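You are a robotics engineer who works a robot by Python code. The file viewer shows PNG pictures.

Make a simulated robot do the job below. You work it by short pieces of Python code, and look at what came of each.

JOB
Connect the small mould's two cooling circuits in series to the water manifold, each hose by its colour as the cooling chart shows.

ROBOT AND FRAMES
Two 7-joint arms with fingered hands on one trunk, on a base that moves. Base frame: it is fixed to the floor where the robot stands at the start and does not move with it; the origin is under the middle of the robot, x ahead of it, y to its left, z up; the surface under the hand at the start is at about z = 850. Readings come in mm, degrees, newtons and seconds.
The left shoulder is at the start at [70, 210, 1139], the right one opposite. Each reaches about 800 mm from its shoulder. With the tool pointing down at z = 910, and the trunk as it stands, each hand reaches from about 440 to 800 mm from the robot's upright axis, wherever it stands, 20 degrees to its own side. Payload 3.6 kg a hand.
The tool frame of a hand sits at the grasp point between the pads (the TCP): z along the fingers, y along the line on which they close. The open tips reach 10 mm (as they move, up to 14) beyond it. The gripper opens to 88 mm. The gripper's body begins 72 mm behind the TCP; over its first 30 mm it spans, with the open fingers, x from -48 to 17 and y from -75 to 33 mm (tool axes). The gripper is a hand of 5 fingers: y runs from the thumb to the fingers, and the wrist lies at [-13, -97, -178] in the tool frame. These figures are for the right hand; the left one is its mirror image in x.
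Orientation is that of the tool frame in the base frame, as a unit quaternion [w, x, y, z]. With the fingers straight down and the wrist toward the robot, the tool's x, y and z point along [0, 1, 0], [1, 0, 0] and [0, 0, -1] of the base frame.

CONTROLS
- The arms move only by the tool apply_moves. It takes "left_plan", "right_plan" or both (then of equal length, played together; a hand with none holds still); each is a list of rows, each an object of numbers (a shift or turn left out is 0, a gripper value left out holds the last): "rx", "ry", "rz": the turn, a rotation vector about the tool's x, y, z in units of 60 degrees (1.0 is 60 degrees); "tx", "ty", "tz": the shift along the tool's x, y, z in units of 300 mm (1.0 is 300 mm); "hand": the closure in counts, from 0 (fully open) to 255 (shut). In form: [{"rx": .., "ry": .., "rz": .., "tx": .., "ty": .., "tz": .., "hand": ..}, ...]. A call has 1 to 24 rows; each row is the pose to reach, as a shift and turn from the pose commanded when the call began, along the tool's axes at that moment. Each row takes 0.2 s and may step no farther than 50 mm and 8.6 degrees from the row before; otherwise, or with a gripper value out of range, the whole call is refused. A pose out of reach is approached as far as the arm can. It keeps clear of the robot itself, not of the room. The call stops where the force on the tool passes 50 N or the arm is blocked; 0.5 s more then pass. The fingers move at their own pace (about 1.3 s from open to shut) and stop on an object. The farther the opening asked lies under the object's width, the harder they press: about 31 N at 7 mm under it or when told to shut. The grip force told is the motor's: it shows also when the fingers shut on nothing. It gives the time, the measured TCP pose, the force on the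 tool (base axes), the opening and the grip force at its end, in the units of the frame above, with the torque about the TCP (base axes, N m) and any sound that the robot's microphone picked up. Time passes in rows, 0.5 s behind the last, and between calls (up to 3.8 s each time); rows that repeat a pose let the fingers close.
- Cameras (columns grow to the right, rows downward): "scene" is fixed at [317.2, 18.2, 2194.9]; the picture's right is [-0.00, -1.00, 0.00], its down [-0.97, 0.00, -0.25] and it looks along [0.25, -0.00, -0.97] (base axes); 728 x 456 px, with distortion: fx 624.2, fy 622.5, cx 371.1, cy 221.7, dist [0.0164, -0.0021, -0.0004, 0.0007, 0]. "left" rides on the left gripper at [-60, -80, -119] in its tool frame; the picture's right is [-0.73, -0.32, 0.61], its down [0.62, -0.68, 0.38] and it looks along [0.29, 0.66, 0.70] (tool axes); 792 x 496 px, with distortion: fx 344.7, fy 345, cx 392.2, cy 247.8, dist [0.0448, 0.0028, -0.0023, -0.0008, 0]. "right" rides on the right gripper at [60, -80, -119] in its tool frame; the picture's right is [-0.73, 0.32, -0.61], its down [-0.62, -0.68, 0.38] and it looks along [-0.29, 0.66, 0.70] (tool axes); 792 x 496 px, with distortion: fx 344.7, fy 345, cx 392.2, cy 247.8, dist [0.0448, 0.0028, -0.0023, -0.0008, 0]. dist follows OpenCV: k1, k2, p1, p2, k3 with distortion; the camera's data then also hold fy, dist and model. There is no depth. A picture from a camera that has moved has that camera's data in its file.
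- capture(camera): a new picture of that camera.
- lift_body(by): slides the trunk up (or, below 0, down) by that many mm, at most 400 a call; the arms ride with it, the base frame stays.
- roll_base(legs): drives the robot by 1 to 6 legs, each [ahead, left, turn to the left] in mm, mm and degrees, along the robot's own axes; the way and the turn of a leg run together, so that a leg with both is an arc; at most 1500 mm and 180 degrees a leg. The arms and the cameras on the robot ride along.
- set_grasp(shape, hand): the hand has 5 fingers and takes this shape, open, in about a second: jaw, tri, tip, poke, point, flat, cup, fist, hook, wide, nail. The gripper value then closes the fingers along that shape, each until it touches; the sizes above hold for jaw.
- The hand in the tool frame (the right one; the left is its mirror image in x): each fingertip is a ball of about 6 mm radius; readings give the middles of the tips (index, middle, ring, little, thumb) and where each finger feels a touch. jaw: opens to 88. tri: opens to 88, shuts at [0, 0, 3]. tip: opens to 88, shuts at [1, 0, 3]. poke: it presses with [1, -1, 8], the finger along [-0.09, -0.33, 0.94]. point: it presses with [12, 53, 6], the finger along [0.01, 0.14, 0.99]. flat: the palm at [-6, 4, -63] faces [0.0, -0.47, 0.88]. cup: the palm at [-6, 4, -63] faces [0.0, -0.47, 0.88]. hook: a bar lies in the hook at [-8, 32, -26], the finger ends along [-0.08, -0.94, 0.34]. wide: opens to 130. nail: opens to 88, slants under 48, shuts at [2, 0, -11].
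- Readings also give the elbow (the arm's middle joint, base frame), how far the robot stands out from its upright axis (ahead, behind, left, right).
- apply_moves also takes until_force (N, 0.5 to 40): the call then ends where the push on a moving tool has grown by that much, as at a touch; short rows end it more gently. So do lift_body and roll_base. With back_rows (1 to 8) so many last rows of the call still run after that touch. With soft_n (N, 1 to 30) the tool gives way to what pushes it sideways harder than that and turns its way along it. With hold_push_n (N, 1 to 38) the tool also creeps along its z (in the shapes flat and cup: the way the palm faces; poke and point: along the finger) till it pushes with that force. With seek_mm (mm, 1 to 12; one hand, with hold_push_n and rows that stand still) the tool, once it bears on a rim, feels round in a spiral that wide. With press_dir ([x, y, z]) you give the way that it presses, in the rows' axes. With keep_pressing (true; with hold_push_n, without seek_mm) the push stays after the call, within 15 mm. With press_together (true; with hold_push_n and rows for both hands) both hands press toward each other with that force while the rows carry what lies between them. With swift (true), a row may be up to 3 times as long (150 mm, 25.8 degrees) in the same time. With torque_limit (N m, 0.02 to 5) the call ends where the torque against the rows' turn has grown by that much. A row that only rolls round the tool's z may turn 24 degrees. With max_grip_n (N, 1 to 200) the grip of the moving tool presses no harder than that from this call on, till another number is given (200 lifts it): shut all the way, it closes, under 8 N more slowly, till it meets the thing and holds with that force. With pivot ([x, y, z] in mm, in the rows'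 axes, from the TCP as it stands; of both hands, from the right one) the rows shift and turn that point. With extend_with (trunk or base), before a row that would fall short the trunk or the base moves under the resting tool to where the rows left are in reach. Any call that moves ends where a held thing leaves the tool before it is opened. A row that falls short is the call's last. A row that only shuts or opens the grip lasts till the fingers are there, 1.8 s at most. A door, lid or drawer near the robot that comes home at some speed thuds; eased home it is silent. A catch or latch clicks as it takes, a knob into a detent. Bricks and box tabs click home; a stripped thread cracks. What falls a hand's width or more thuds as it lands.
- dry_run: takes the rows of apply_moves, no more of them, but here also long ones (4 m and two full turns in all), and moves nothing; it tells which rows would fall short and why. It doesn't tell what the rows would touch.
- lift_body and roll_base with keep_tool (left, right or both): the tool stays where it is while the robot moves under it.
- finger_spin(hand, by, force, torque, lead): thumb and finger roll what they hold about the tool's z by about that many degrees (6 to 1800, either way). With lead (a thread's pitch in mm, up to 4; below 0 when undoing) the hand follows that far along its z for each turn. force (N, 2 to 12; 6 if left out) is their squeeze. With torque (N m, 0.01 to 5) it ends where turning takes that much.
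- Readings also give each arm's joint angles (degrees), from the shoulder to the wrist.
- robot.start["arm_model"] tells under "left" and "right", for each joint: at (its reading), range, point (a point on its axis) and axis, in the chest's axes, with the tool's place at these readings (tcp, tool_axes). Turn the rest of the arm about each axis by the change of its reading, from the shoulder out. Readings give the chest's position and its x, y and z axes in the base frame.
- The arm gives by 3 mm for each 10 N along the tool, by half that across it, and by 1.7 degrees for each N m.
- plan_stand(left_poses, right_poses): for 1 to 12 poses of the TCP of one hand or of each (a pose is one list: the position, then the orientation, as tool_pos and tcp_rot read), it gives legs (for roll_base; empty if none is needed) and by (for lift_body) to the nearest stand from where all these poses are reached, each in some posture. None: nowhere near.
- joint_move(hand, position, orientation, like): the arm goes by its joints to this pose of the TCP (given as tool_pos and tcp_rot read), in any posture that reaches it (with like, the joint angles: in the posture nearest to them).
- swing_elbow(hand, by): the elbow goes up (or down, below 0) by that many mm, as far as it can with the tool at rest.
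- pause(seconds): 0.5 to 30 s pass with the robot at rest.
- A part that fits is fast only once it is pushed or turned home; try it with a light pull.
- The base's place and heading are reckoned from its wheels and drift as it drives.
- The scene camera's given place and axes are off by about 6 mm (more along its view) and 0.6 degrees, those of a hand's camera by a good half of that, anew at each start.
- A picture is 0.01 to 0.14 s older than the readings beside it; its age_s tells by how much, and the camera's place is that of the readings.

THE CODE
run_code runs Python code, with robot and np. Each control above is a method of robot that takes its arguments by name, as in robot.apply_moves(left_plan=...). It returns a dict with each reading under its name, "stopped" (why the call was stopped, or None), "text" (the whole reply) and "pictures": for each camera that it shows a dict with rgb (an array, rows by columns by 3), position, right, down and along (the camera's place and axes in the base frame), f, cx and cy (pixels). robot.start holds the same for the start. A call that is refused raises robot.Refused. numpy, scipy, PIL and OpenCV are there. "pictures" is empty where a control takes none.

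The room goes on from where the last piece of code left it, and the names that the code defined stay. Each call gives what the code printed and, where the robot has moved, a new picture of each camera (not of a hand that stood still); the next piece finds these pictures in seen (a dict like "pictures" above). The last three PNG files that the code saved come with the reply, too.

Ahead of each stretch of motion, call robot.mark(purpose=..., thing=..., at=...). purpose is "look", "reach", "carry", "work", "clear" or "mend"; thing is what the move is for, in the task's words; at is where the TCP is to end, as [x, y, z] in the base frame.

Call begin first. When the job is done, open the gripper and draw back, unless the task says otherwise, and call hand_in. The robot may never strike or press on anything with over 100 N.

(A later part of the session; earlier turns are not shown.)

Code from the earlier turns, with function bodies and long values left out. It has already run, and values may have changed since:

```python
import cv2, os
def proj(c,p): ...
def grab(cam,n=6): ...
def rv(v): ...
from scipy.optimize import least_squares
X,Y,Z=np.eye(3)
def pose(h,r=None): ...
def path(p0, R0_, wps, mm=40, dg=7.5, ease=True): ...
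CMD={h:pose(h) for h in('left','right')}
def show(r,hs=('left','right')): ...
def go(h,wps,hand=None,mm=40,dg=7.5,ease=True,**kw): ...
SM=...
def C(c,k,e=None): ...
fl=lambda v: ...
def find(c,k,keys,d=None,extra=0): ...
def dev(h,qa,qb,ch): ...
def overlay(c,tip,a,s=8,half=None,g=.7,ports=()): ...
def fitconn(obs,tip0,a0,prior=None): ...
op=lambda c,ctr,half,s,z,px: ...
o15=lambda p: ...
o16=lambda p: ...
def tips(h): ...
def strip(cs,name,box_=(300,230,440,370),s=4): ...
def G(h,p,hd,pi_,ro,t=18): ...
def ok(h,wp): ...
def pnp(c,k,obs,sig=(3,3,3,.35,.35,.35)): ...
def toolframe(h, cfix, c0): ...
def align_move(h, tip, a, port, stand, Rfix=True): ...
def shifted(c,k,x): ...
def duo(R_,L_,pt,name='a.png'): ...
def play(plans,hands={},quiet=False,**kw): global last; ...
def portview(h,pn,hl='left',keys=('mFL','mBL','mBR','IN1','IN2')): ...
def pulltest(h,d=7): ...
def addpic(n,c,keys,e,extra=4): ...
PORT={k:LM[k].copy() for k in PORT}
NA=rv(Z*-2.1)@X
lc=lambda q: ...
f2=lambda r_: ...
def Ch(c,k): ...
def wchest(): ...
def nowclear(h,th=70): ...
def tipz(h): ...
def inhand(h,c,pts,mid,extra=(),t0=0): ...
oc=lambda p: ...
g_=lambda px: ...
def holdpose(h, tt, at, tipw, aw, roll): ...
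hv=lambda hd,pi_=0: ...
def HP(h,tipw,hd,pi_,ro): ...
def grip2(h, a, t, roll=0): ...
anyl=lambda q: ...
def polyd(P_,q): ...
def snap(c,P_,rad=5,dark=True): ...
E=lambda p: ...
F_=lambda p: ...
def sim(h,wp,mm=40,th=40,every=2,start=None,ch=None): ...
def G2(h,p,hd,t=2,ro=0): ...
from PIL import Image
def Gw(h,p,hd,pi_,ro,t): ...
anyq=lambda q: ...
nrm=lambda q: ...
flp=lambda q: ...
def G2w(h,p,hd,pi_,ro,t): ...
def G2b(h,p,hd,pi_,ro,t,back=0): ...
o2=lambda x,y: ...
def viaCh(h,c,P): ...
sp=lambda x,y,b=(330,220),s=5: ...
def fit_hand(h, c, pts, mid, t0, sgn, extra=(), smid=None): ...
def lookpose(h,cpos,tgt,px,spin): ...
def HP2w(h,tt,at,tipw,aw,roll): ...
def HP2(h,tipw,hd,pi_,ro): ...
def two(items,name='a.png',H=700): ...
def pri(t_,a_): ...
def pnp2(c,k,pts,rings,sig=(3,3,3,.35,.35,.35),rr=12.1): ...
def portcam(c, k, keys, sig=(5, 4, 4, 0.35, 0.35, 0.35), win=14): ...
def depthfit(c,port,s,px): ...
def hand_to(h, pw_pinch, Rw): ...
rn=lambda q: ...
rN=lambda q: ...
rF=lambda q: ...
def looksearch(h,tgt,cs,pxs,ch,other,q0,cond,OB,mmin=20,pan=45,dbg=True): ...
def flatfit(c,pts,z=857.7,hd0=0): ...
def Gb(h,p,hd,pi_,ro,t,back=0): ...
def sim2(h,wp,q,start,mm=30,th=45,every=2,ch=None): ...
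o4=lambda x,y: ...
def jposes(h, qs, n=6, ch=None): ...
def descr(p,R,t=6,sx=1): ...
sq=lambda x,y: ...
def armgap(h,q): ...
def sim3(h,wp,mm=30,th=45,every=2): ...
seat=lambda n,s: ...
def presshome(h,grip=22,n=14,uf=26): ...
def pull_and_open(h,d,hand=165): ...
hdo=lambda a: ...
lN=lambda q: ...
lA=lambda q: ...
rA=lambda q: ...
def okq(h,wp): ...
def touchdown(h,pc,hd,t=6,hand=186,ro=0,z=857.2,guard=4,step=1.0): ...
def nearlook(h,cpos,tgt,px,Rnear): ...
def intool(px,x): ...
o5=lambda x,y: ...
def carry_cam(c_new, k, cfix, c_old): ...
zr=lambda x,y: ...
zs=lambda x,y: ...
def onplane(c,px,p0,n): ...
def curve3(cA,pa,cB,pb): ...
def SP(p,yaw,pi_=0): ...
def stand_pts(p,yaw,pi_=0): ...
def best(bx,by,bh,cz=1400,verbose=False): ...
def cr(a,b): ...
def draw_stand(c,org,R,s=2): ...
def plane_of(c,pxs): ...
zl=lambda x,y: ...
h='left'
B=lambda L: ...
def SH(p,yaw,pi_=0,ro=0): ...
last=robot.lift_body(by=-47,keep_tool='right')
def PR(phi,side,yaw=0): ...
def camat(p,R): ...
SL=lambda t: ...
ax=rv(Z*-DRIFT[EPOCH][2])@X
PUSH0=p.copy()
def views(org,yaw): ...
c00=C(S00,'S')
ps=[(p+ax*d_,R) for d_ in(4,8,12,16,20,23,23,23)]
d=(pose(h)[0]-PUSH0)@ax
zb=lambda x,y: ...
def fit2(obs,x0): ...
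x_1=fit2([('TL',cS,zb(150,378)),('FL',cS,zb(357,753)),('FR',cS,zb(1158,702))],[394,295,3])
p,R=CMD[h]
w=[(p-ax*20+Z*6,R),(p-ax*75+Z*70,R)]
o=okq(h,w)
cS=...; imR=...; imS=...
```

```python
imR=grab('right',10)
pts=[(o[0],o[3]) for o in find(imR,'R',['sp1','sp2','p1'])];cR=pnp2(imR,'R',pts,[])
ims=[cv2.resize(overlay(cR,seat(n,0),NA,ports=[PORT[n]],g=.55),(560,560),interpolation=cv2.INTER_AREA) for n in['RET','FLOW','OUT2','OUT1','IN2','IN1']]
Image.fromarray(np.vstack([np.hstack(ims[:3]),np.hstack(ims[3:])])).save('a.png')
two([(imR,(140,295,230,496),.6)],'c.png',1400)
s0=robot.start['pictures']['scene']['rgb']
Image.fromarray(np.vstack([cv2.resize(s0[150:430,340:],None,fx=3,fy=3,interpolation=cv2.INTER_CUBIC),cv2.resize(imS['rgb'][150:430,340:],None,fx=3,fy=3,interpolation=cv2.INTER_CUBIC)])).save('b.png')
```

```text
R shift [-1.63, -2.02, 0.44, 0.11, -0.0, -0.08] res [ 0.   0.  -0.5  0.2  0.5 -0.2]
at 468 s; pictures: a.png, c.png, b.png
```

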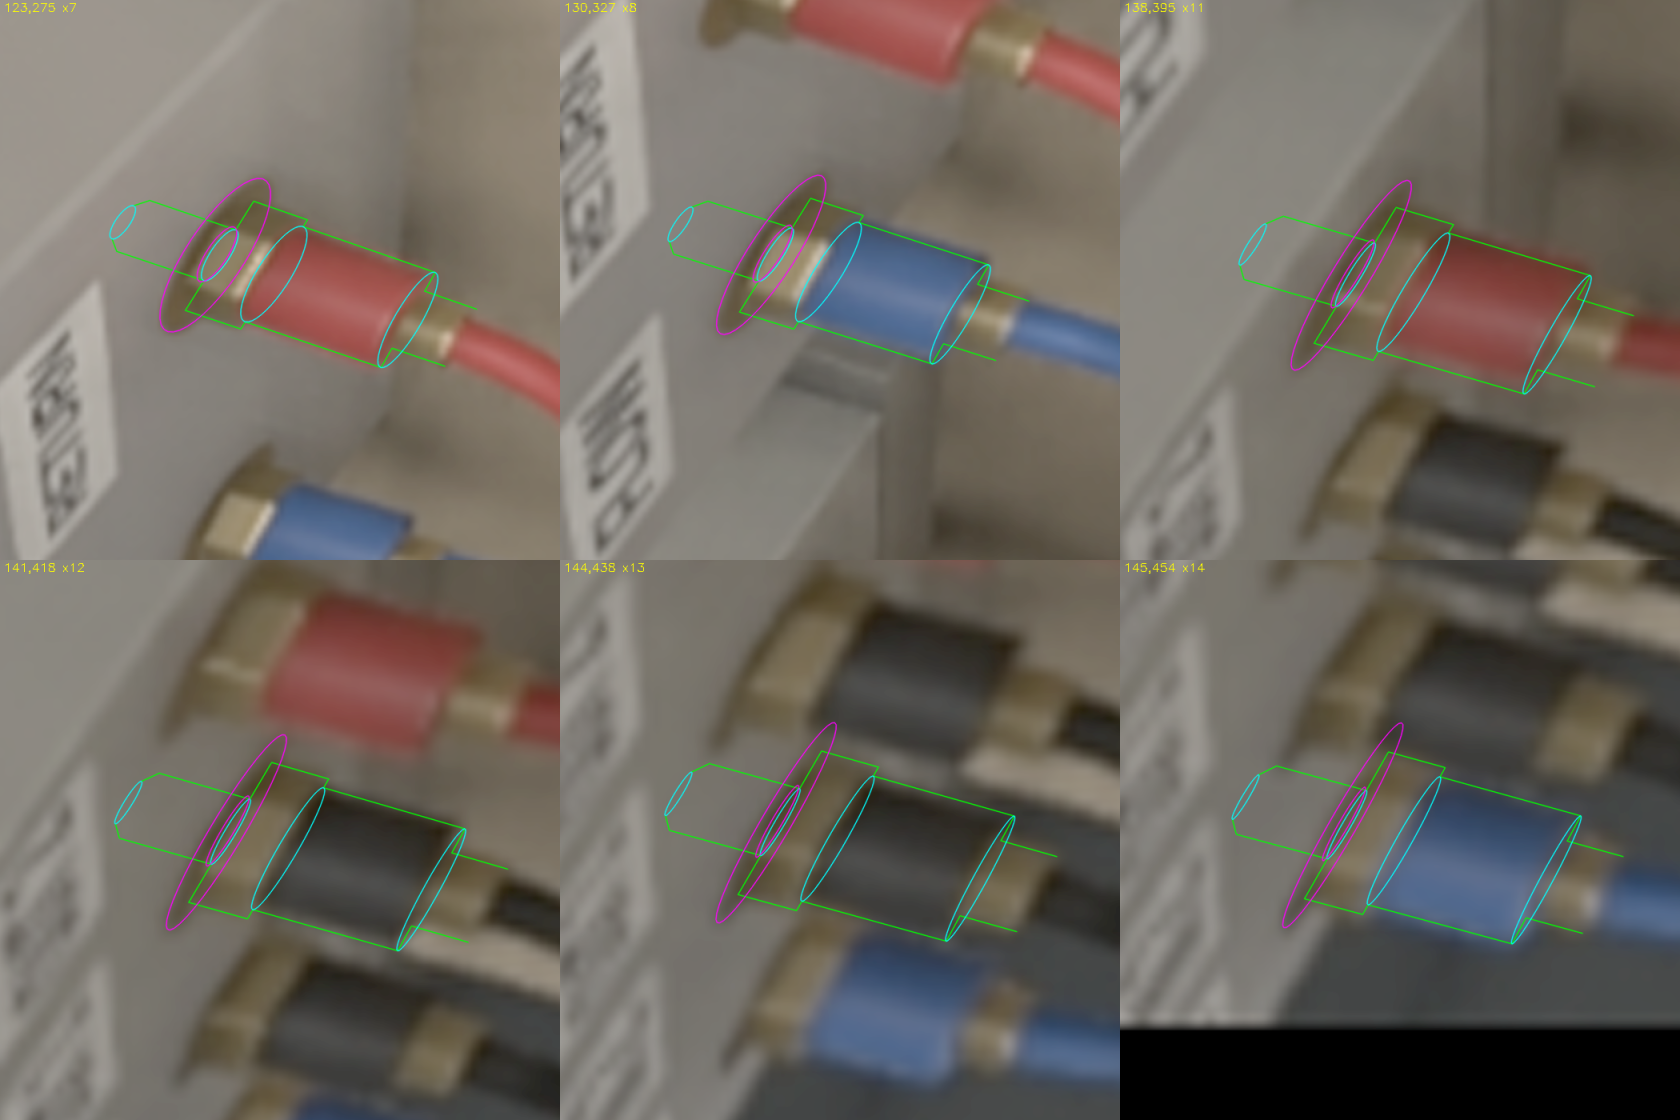

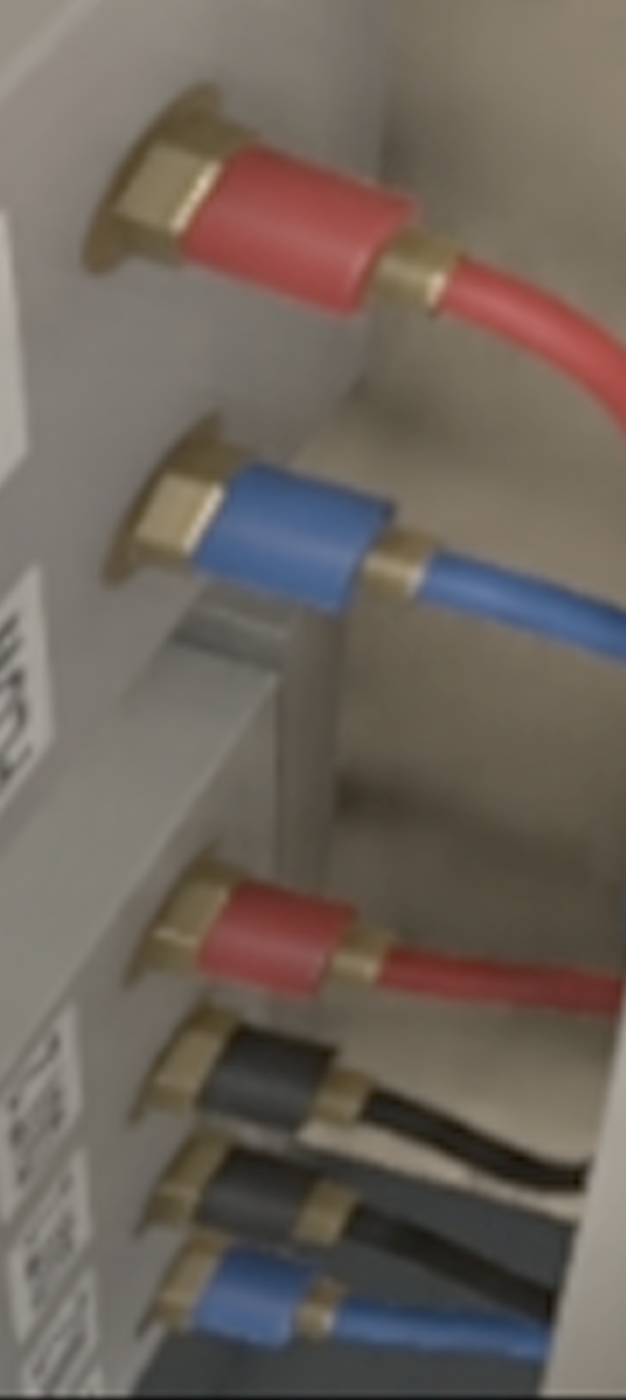

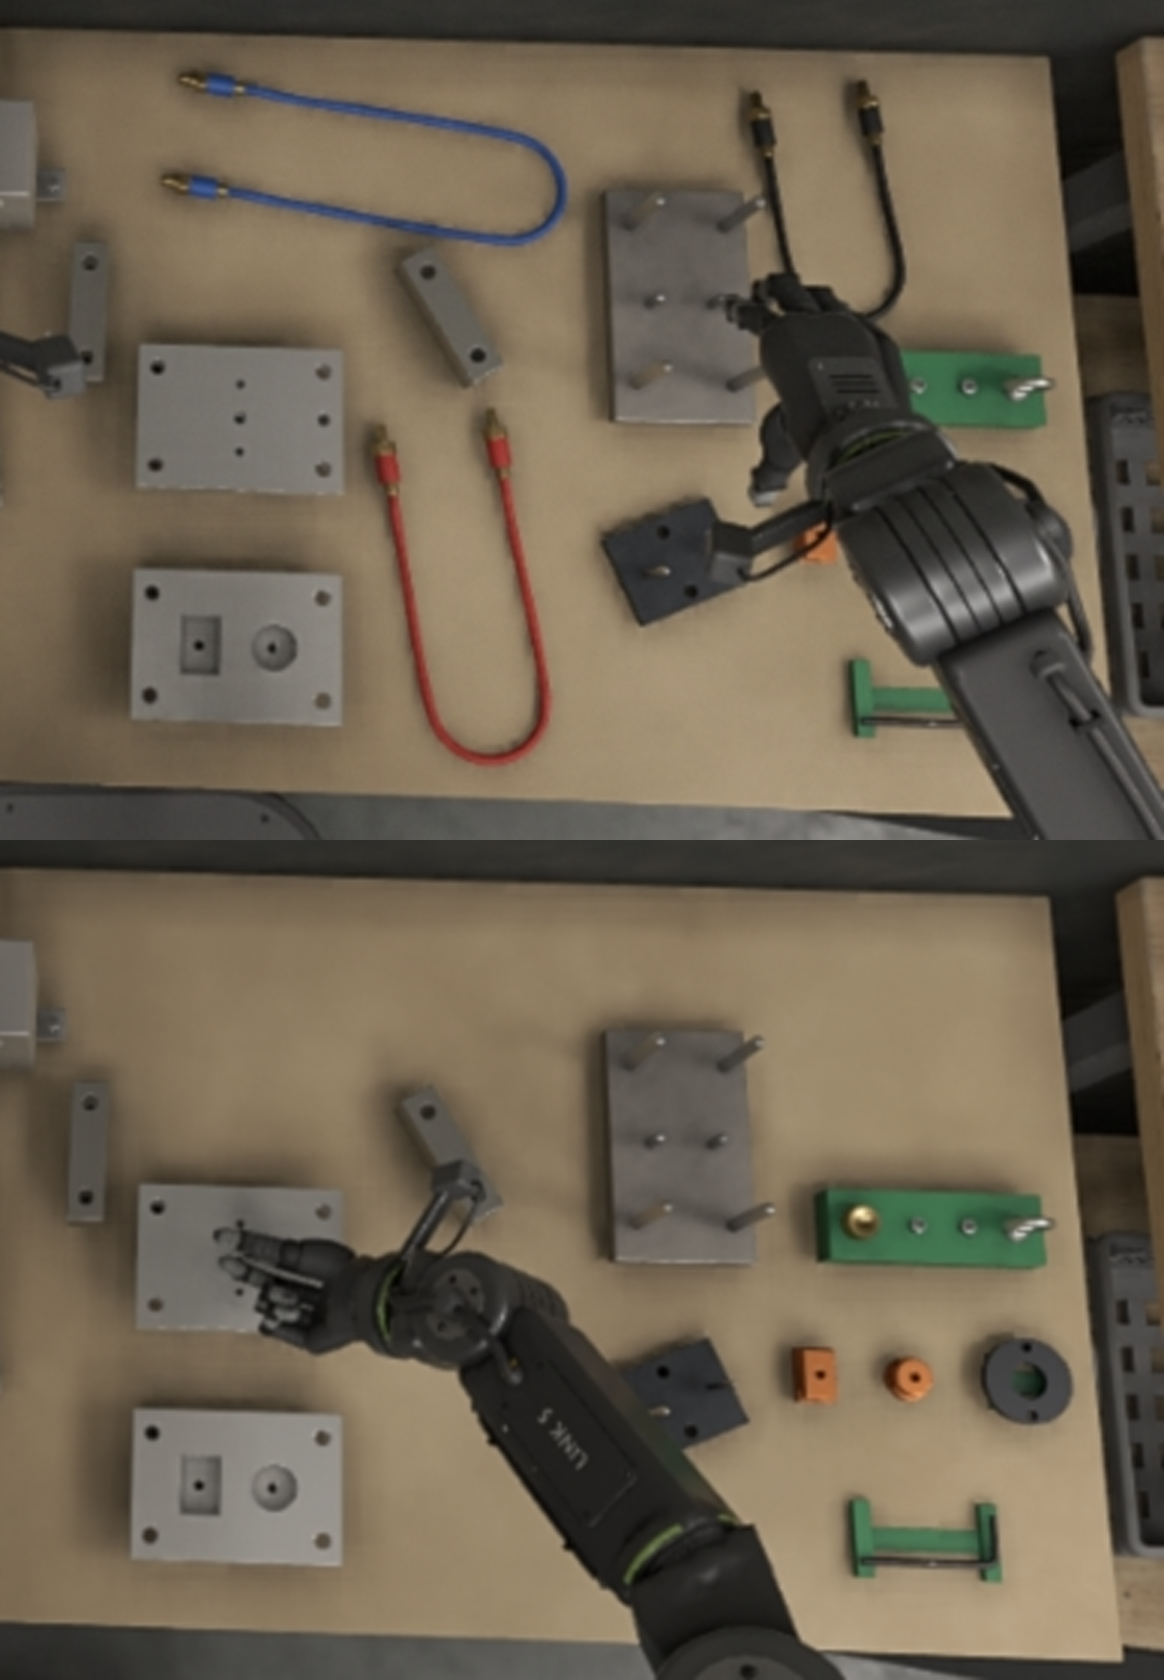

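```python
p,R=CMD['right'];w=[(p+Z*50+np.array([-15,-10,0]),R),(p+np.array([-90,-50,120]),R)]
o=okq('right',w);print(o)
if o[0]:
    rows=path(p,R,w,mm=22);hs=[165 if r[0][2]<p[2]+45 else 0 for r in rows]
    robot.mark(purpose='clear',thing='hoses and bench',at=fl(w[-1][0]))
    play({'right':rows+[rows[-1]]*2},{'right':hs},quiet=True);show(last)
imS=grab('scene',6);cS=C(imS,'S');imR=grab('right',4)
Image.fromarray(draw_stand(cS,np.array([x_1[0],x_1[1],850]),rv(Z*x_1[2]),4)[640:1700,200:1600]).save('b.png')
```

```text
(True, 'every row is in reach')
t 470.3 stopped: None base [-100.6, 107.2, 2.8] chest [-99.0, 108.6, 1354.1]
  left [328.4, 299.2, 965.9] F [-0.5, 0.4, 0.7] T [0.0, 0.0, -0.03] w 82.8 g 0.1 q [75.7, 60.8, -126.8, 116.3, -41.5, -16.8, 50.7] el [104.5, 587.8, 1296.4]
  right [404.0, -122.2, 1081.2] F [-0.1, -0.4, 0.3] T [-0.03, 0.0, 0.01] w 80.6 g 0.1 q [96.8, 73.0, -124.0, 102.6, -52.3, 36.9, -63.3] el [108.2, -376.8, 1351.6]
  | left_mean force: [0.15, 0.02, -0.04]
  | right_mean force: [-0.94, 0.1, 0.12]
  | right joints allow a turn about the tool's z of: [60.0, -30.0]
at 471 s; pictures: scene, right, b.png
```

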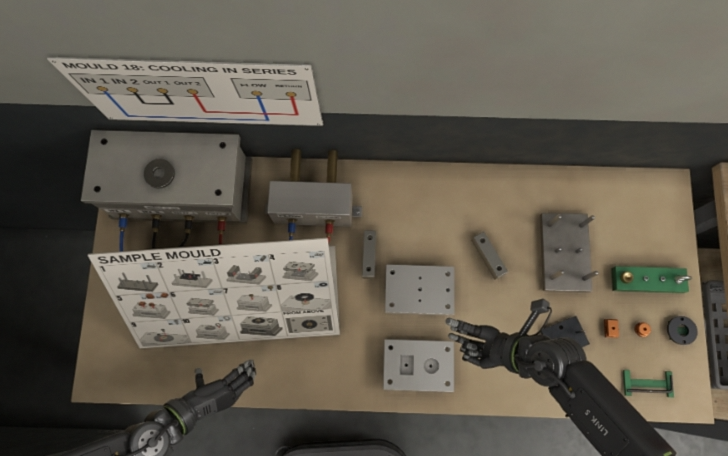

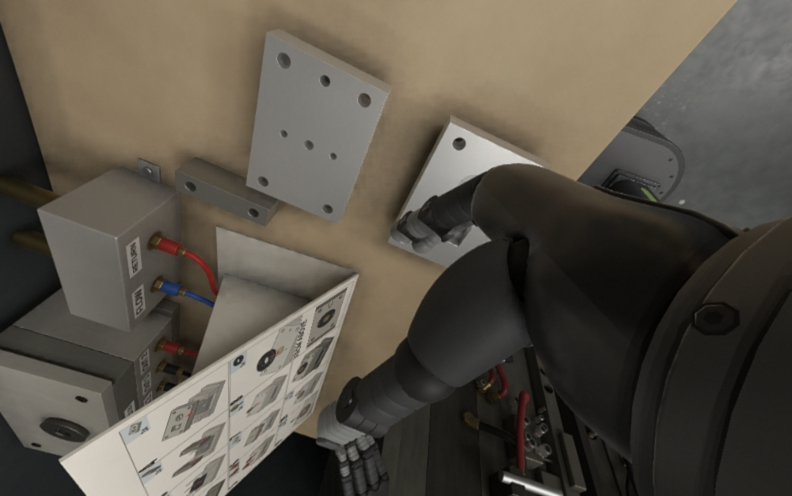

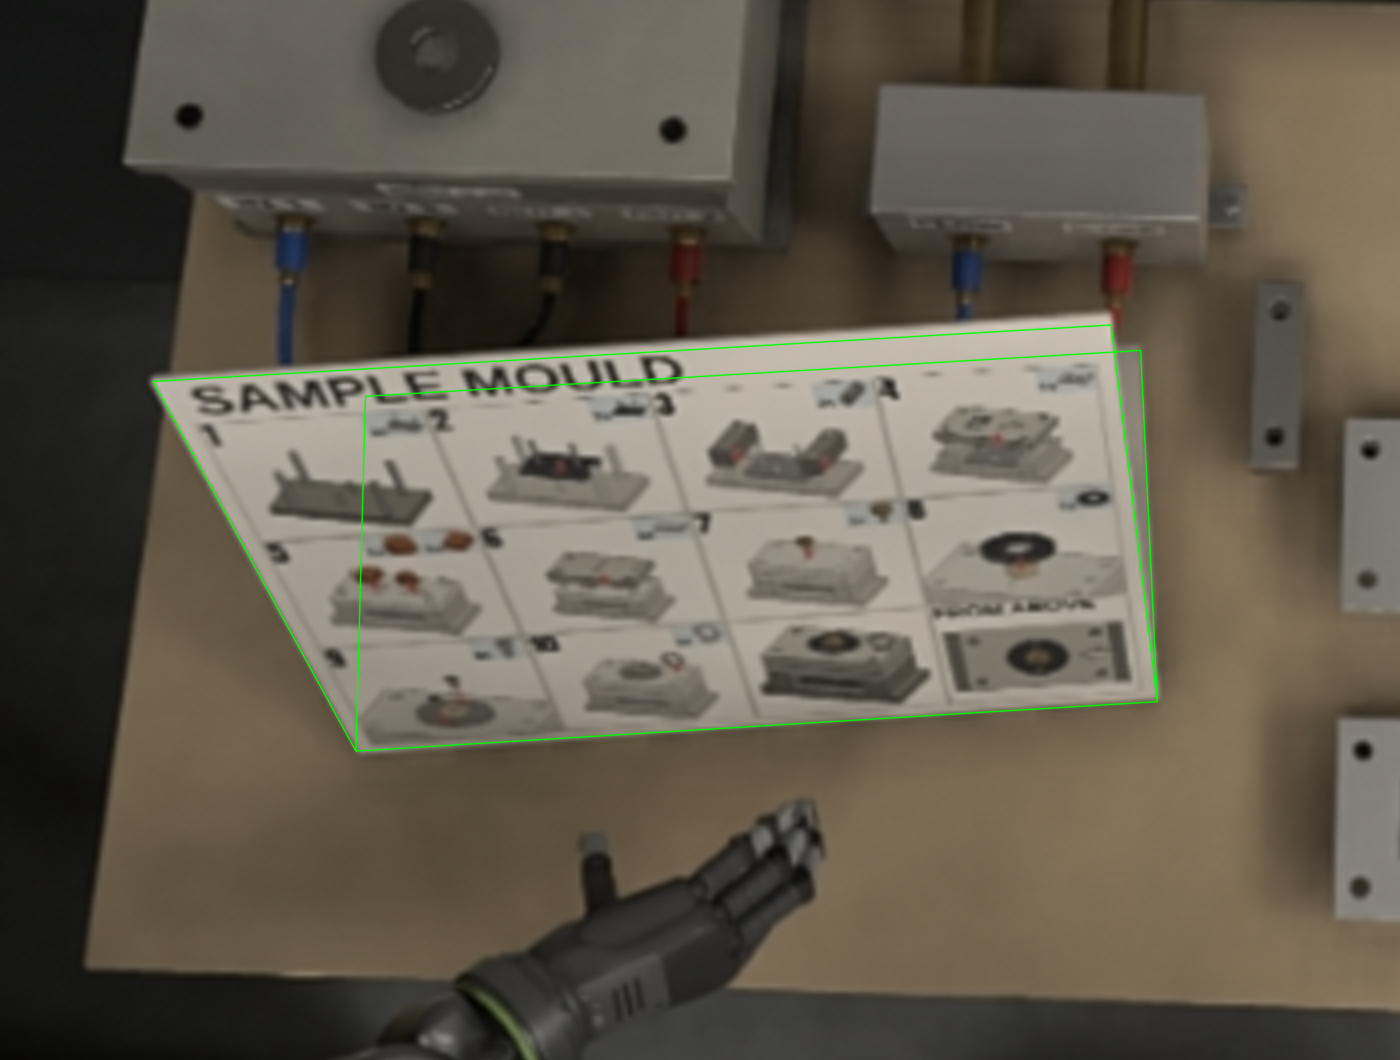

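Request:
hand_in()

```text
Handed in.
```

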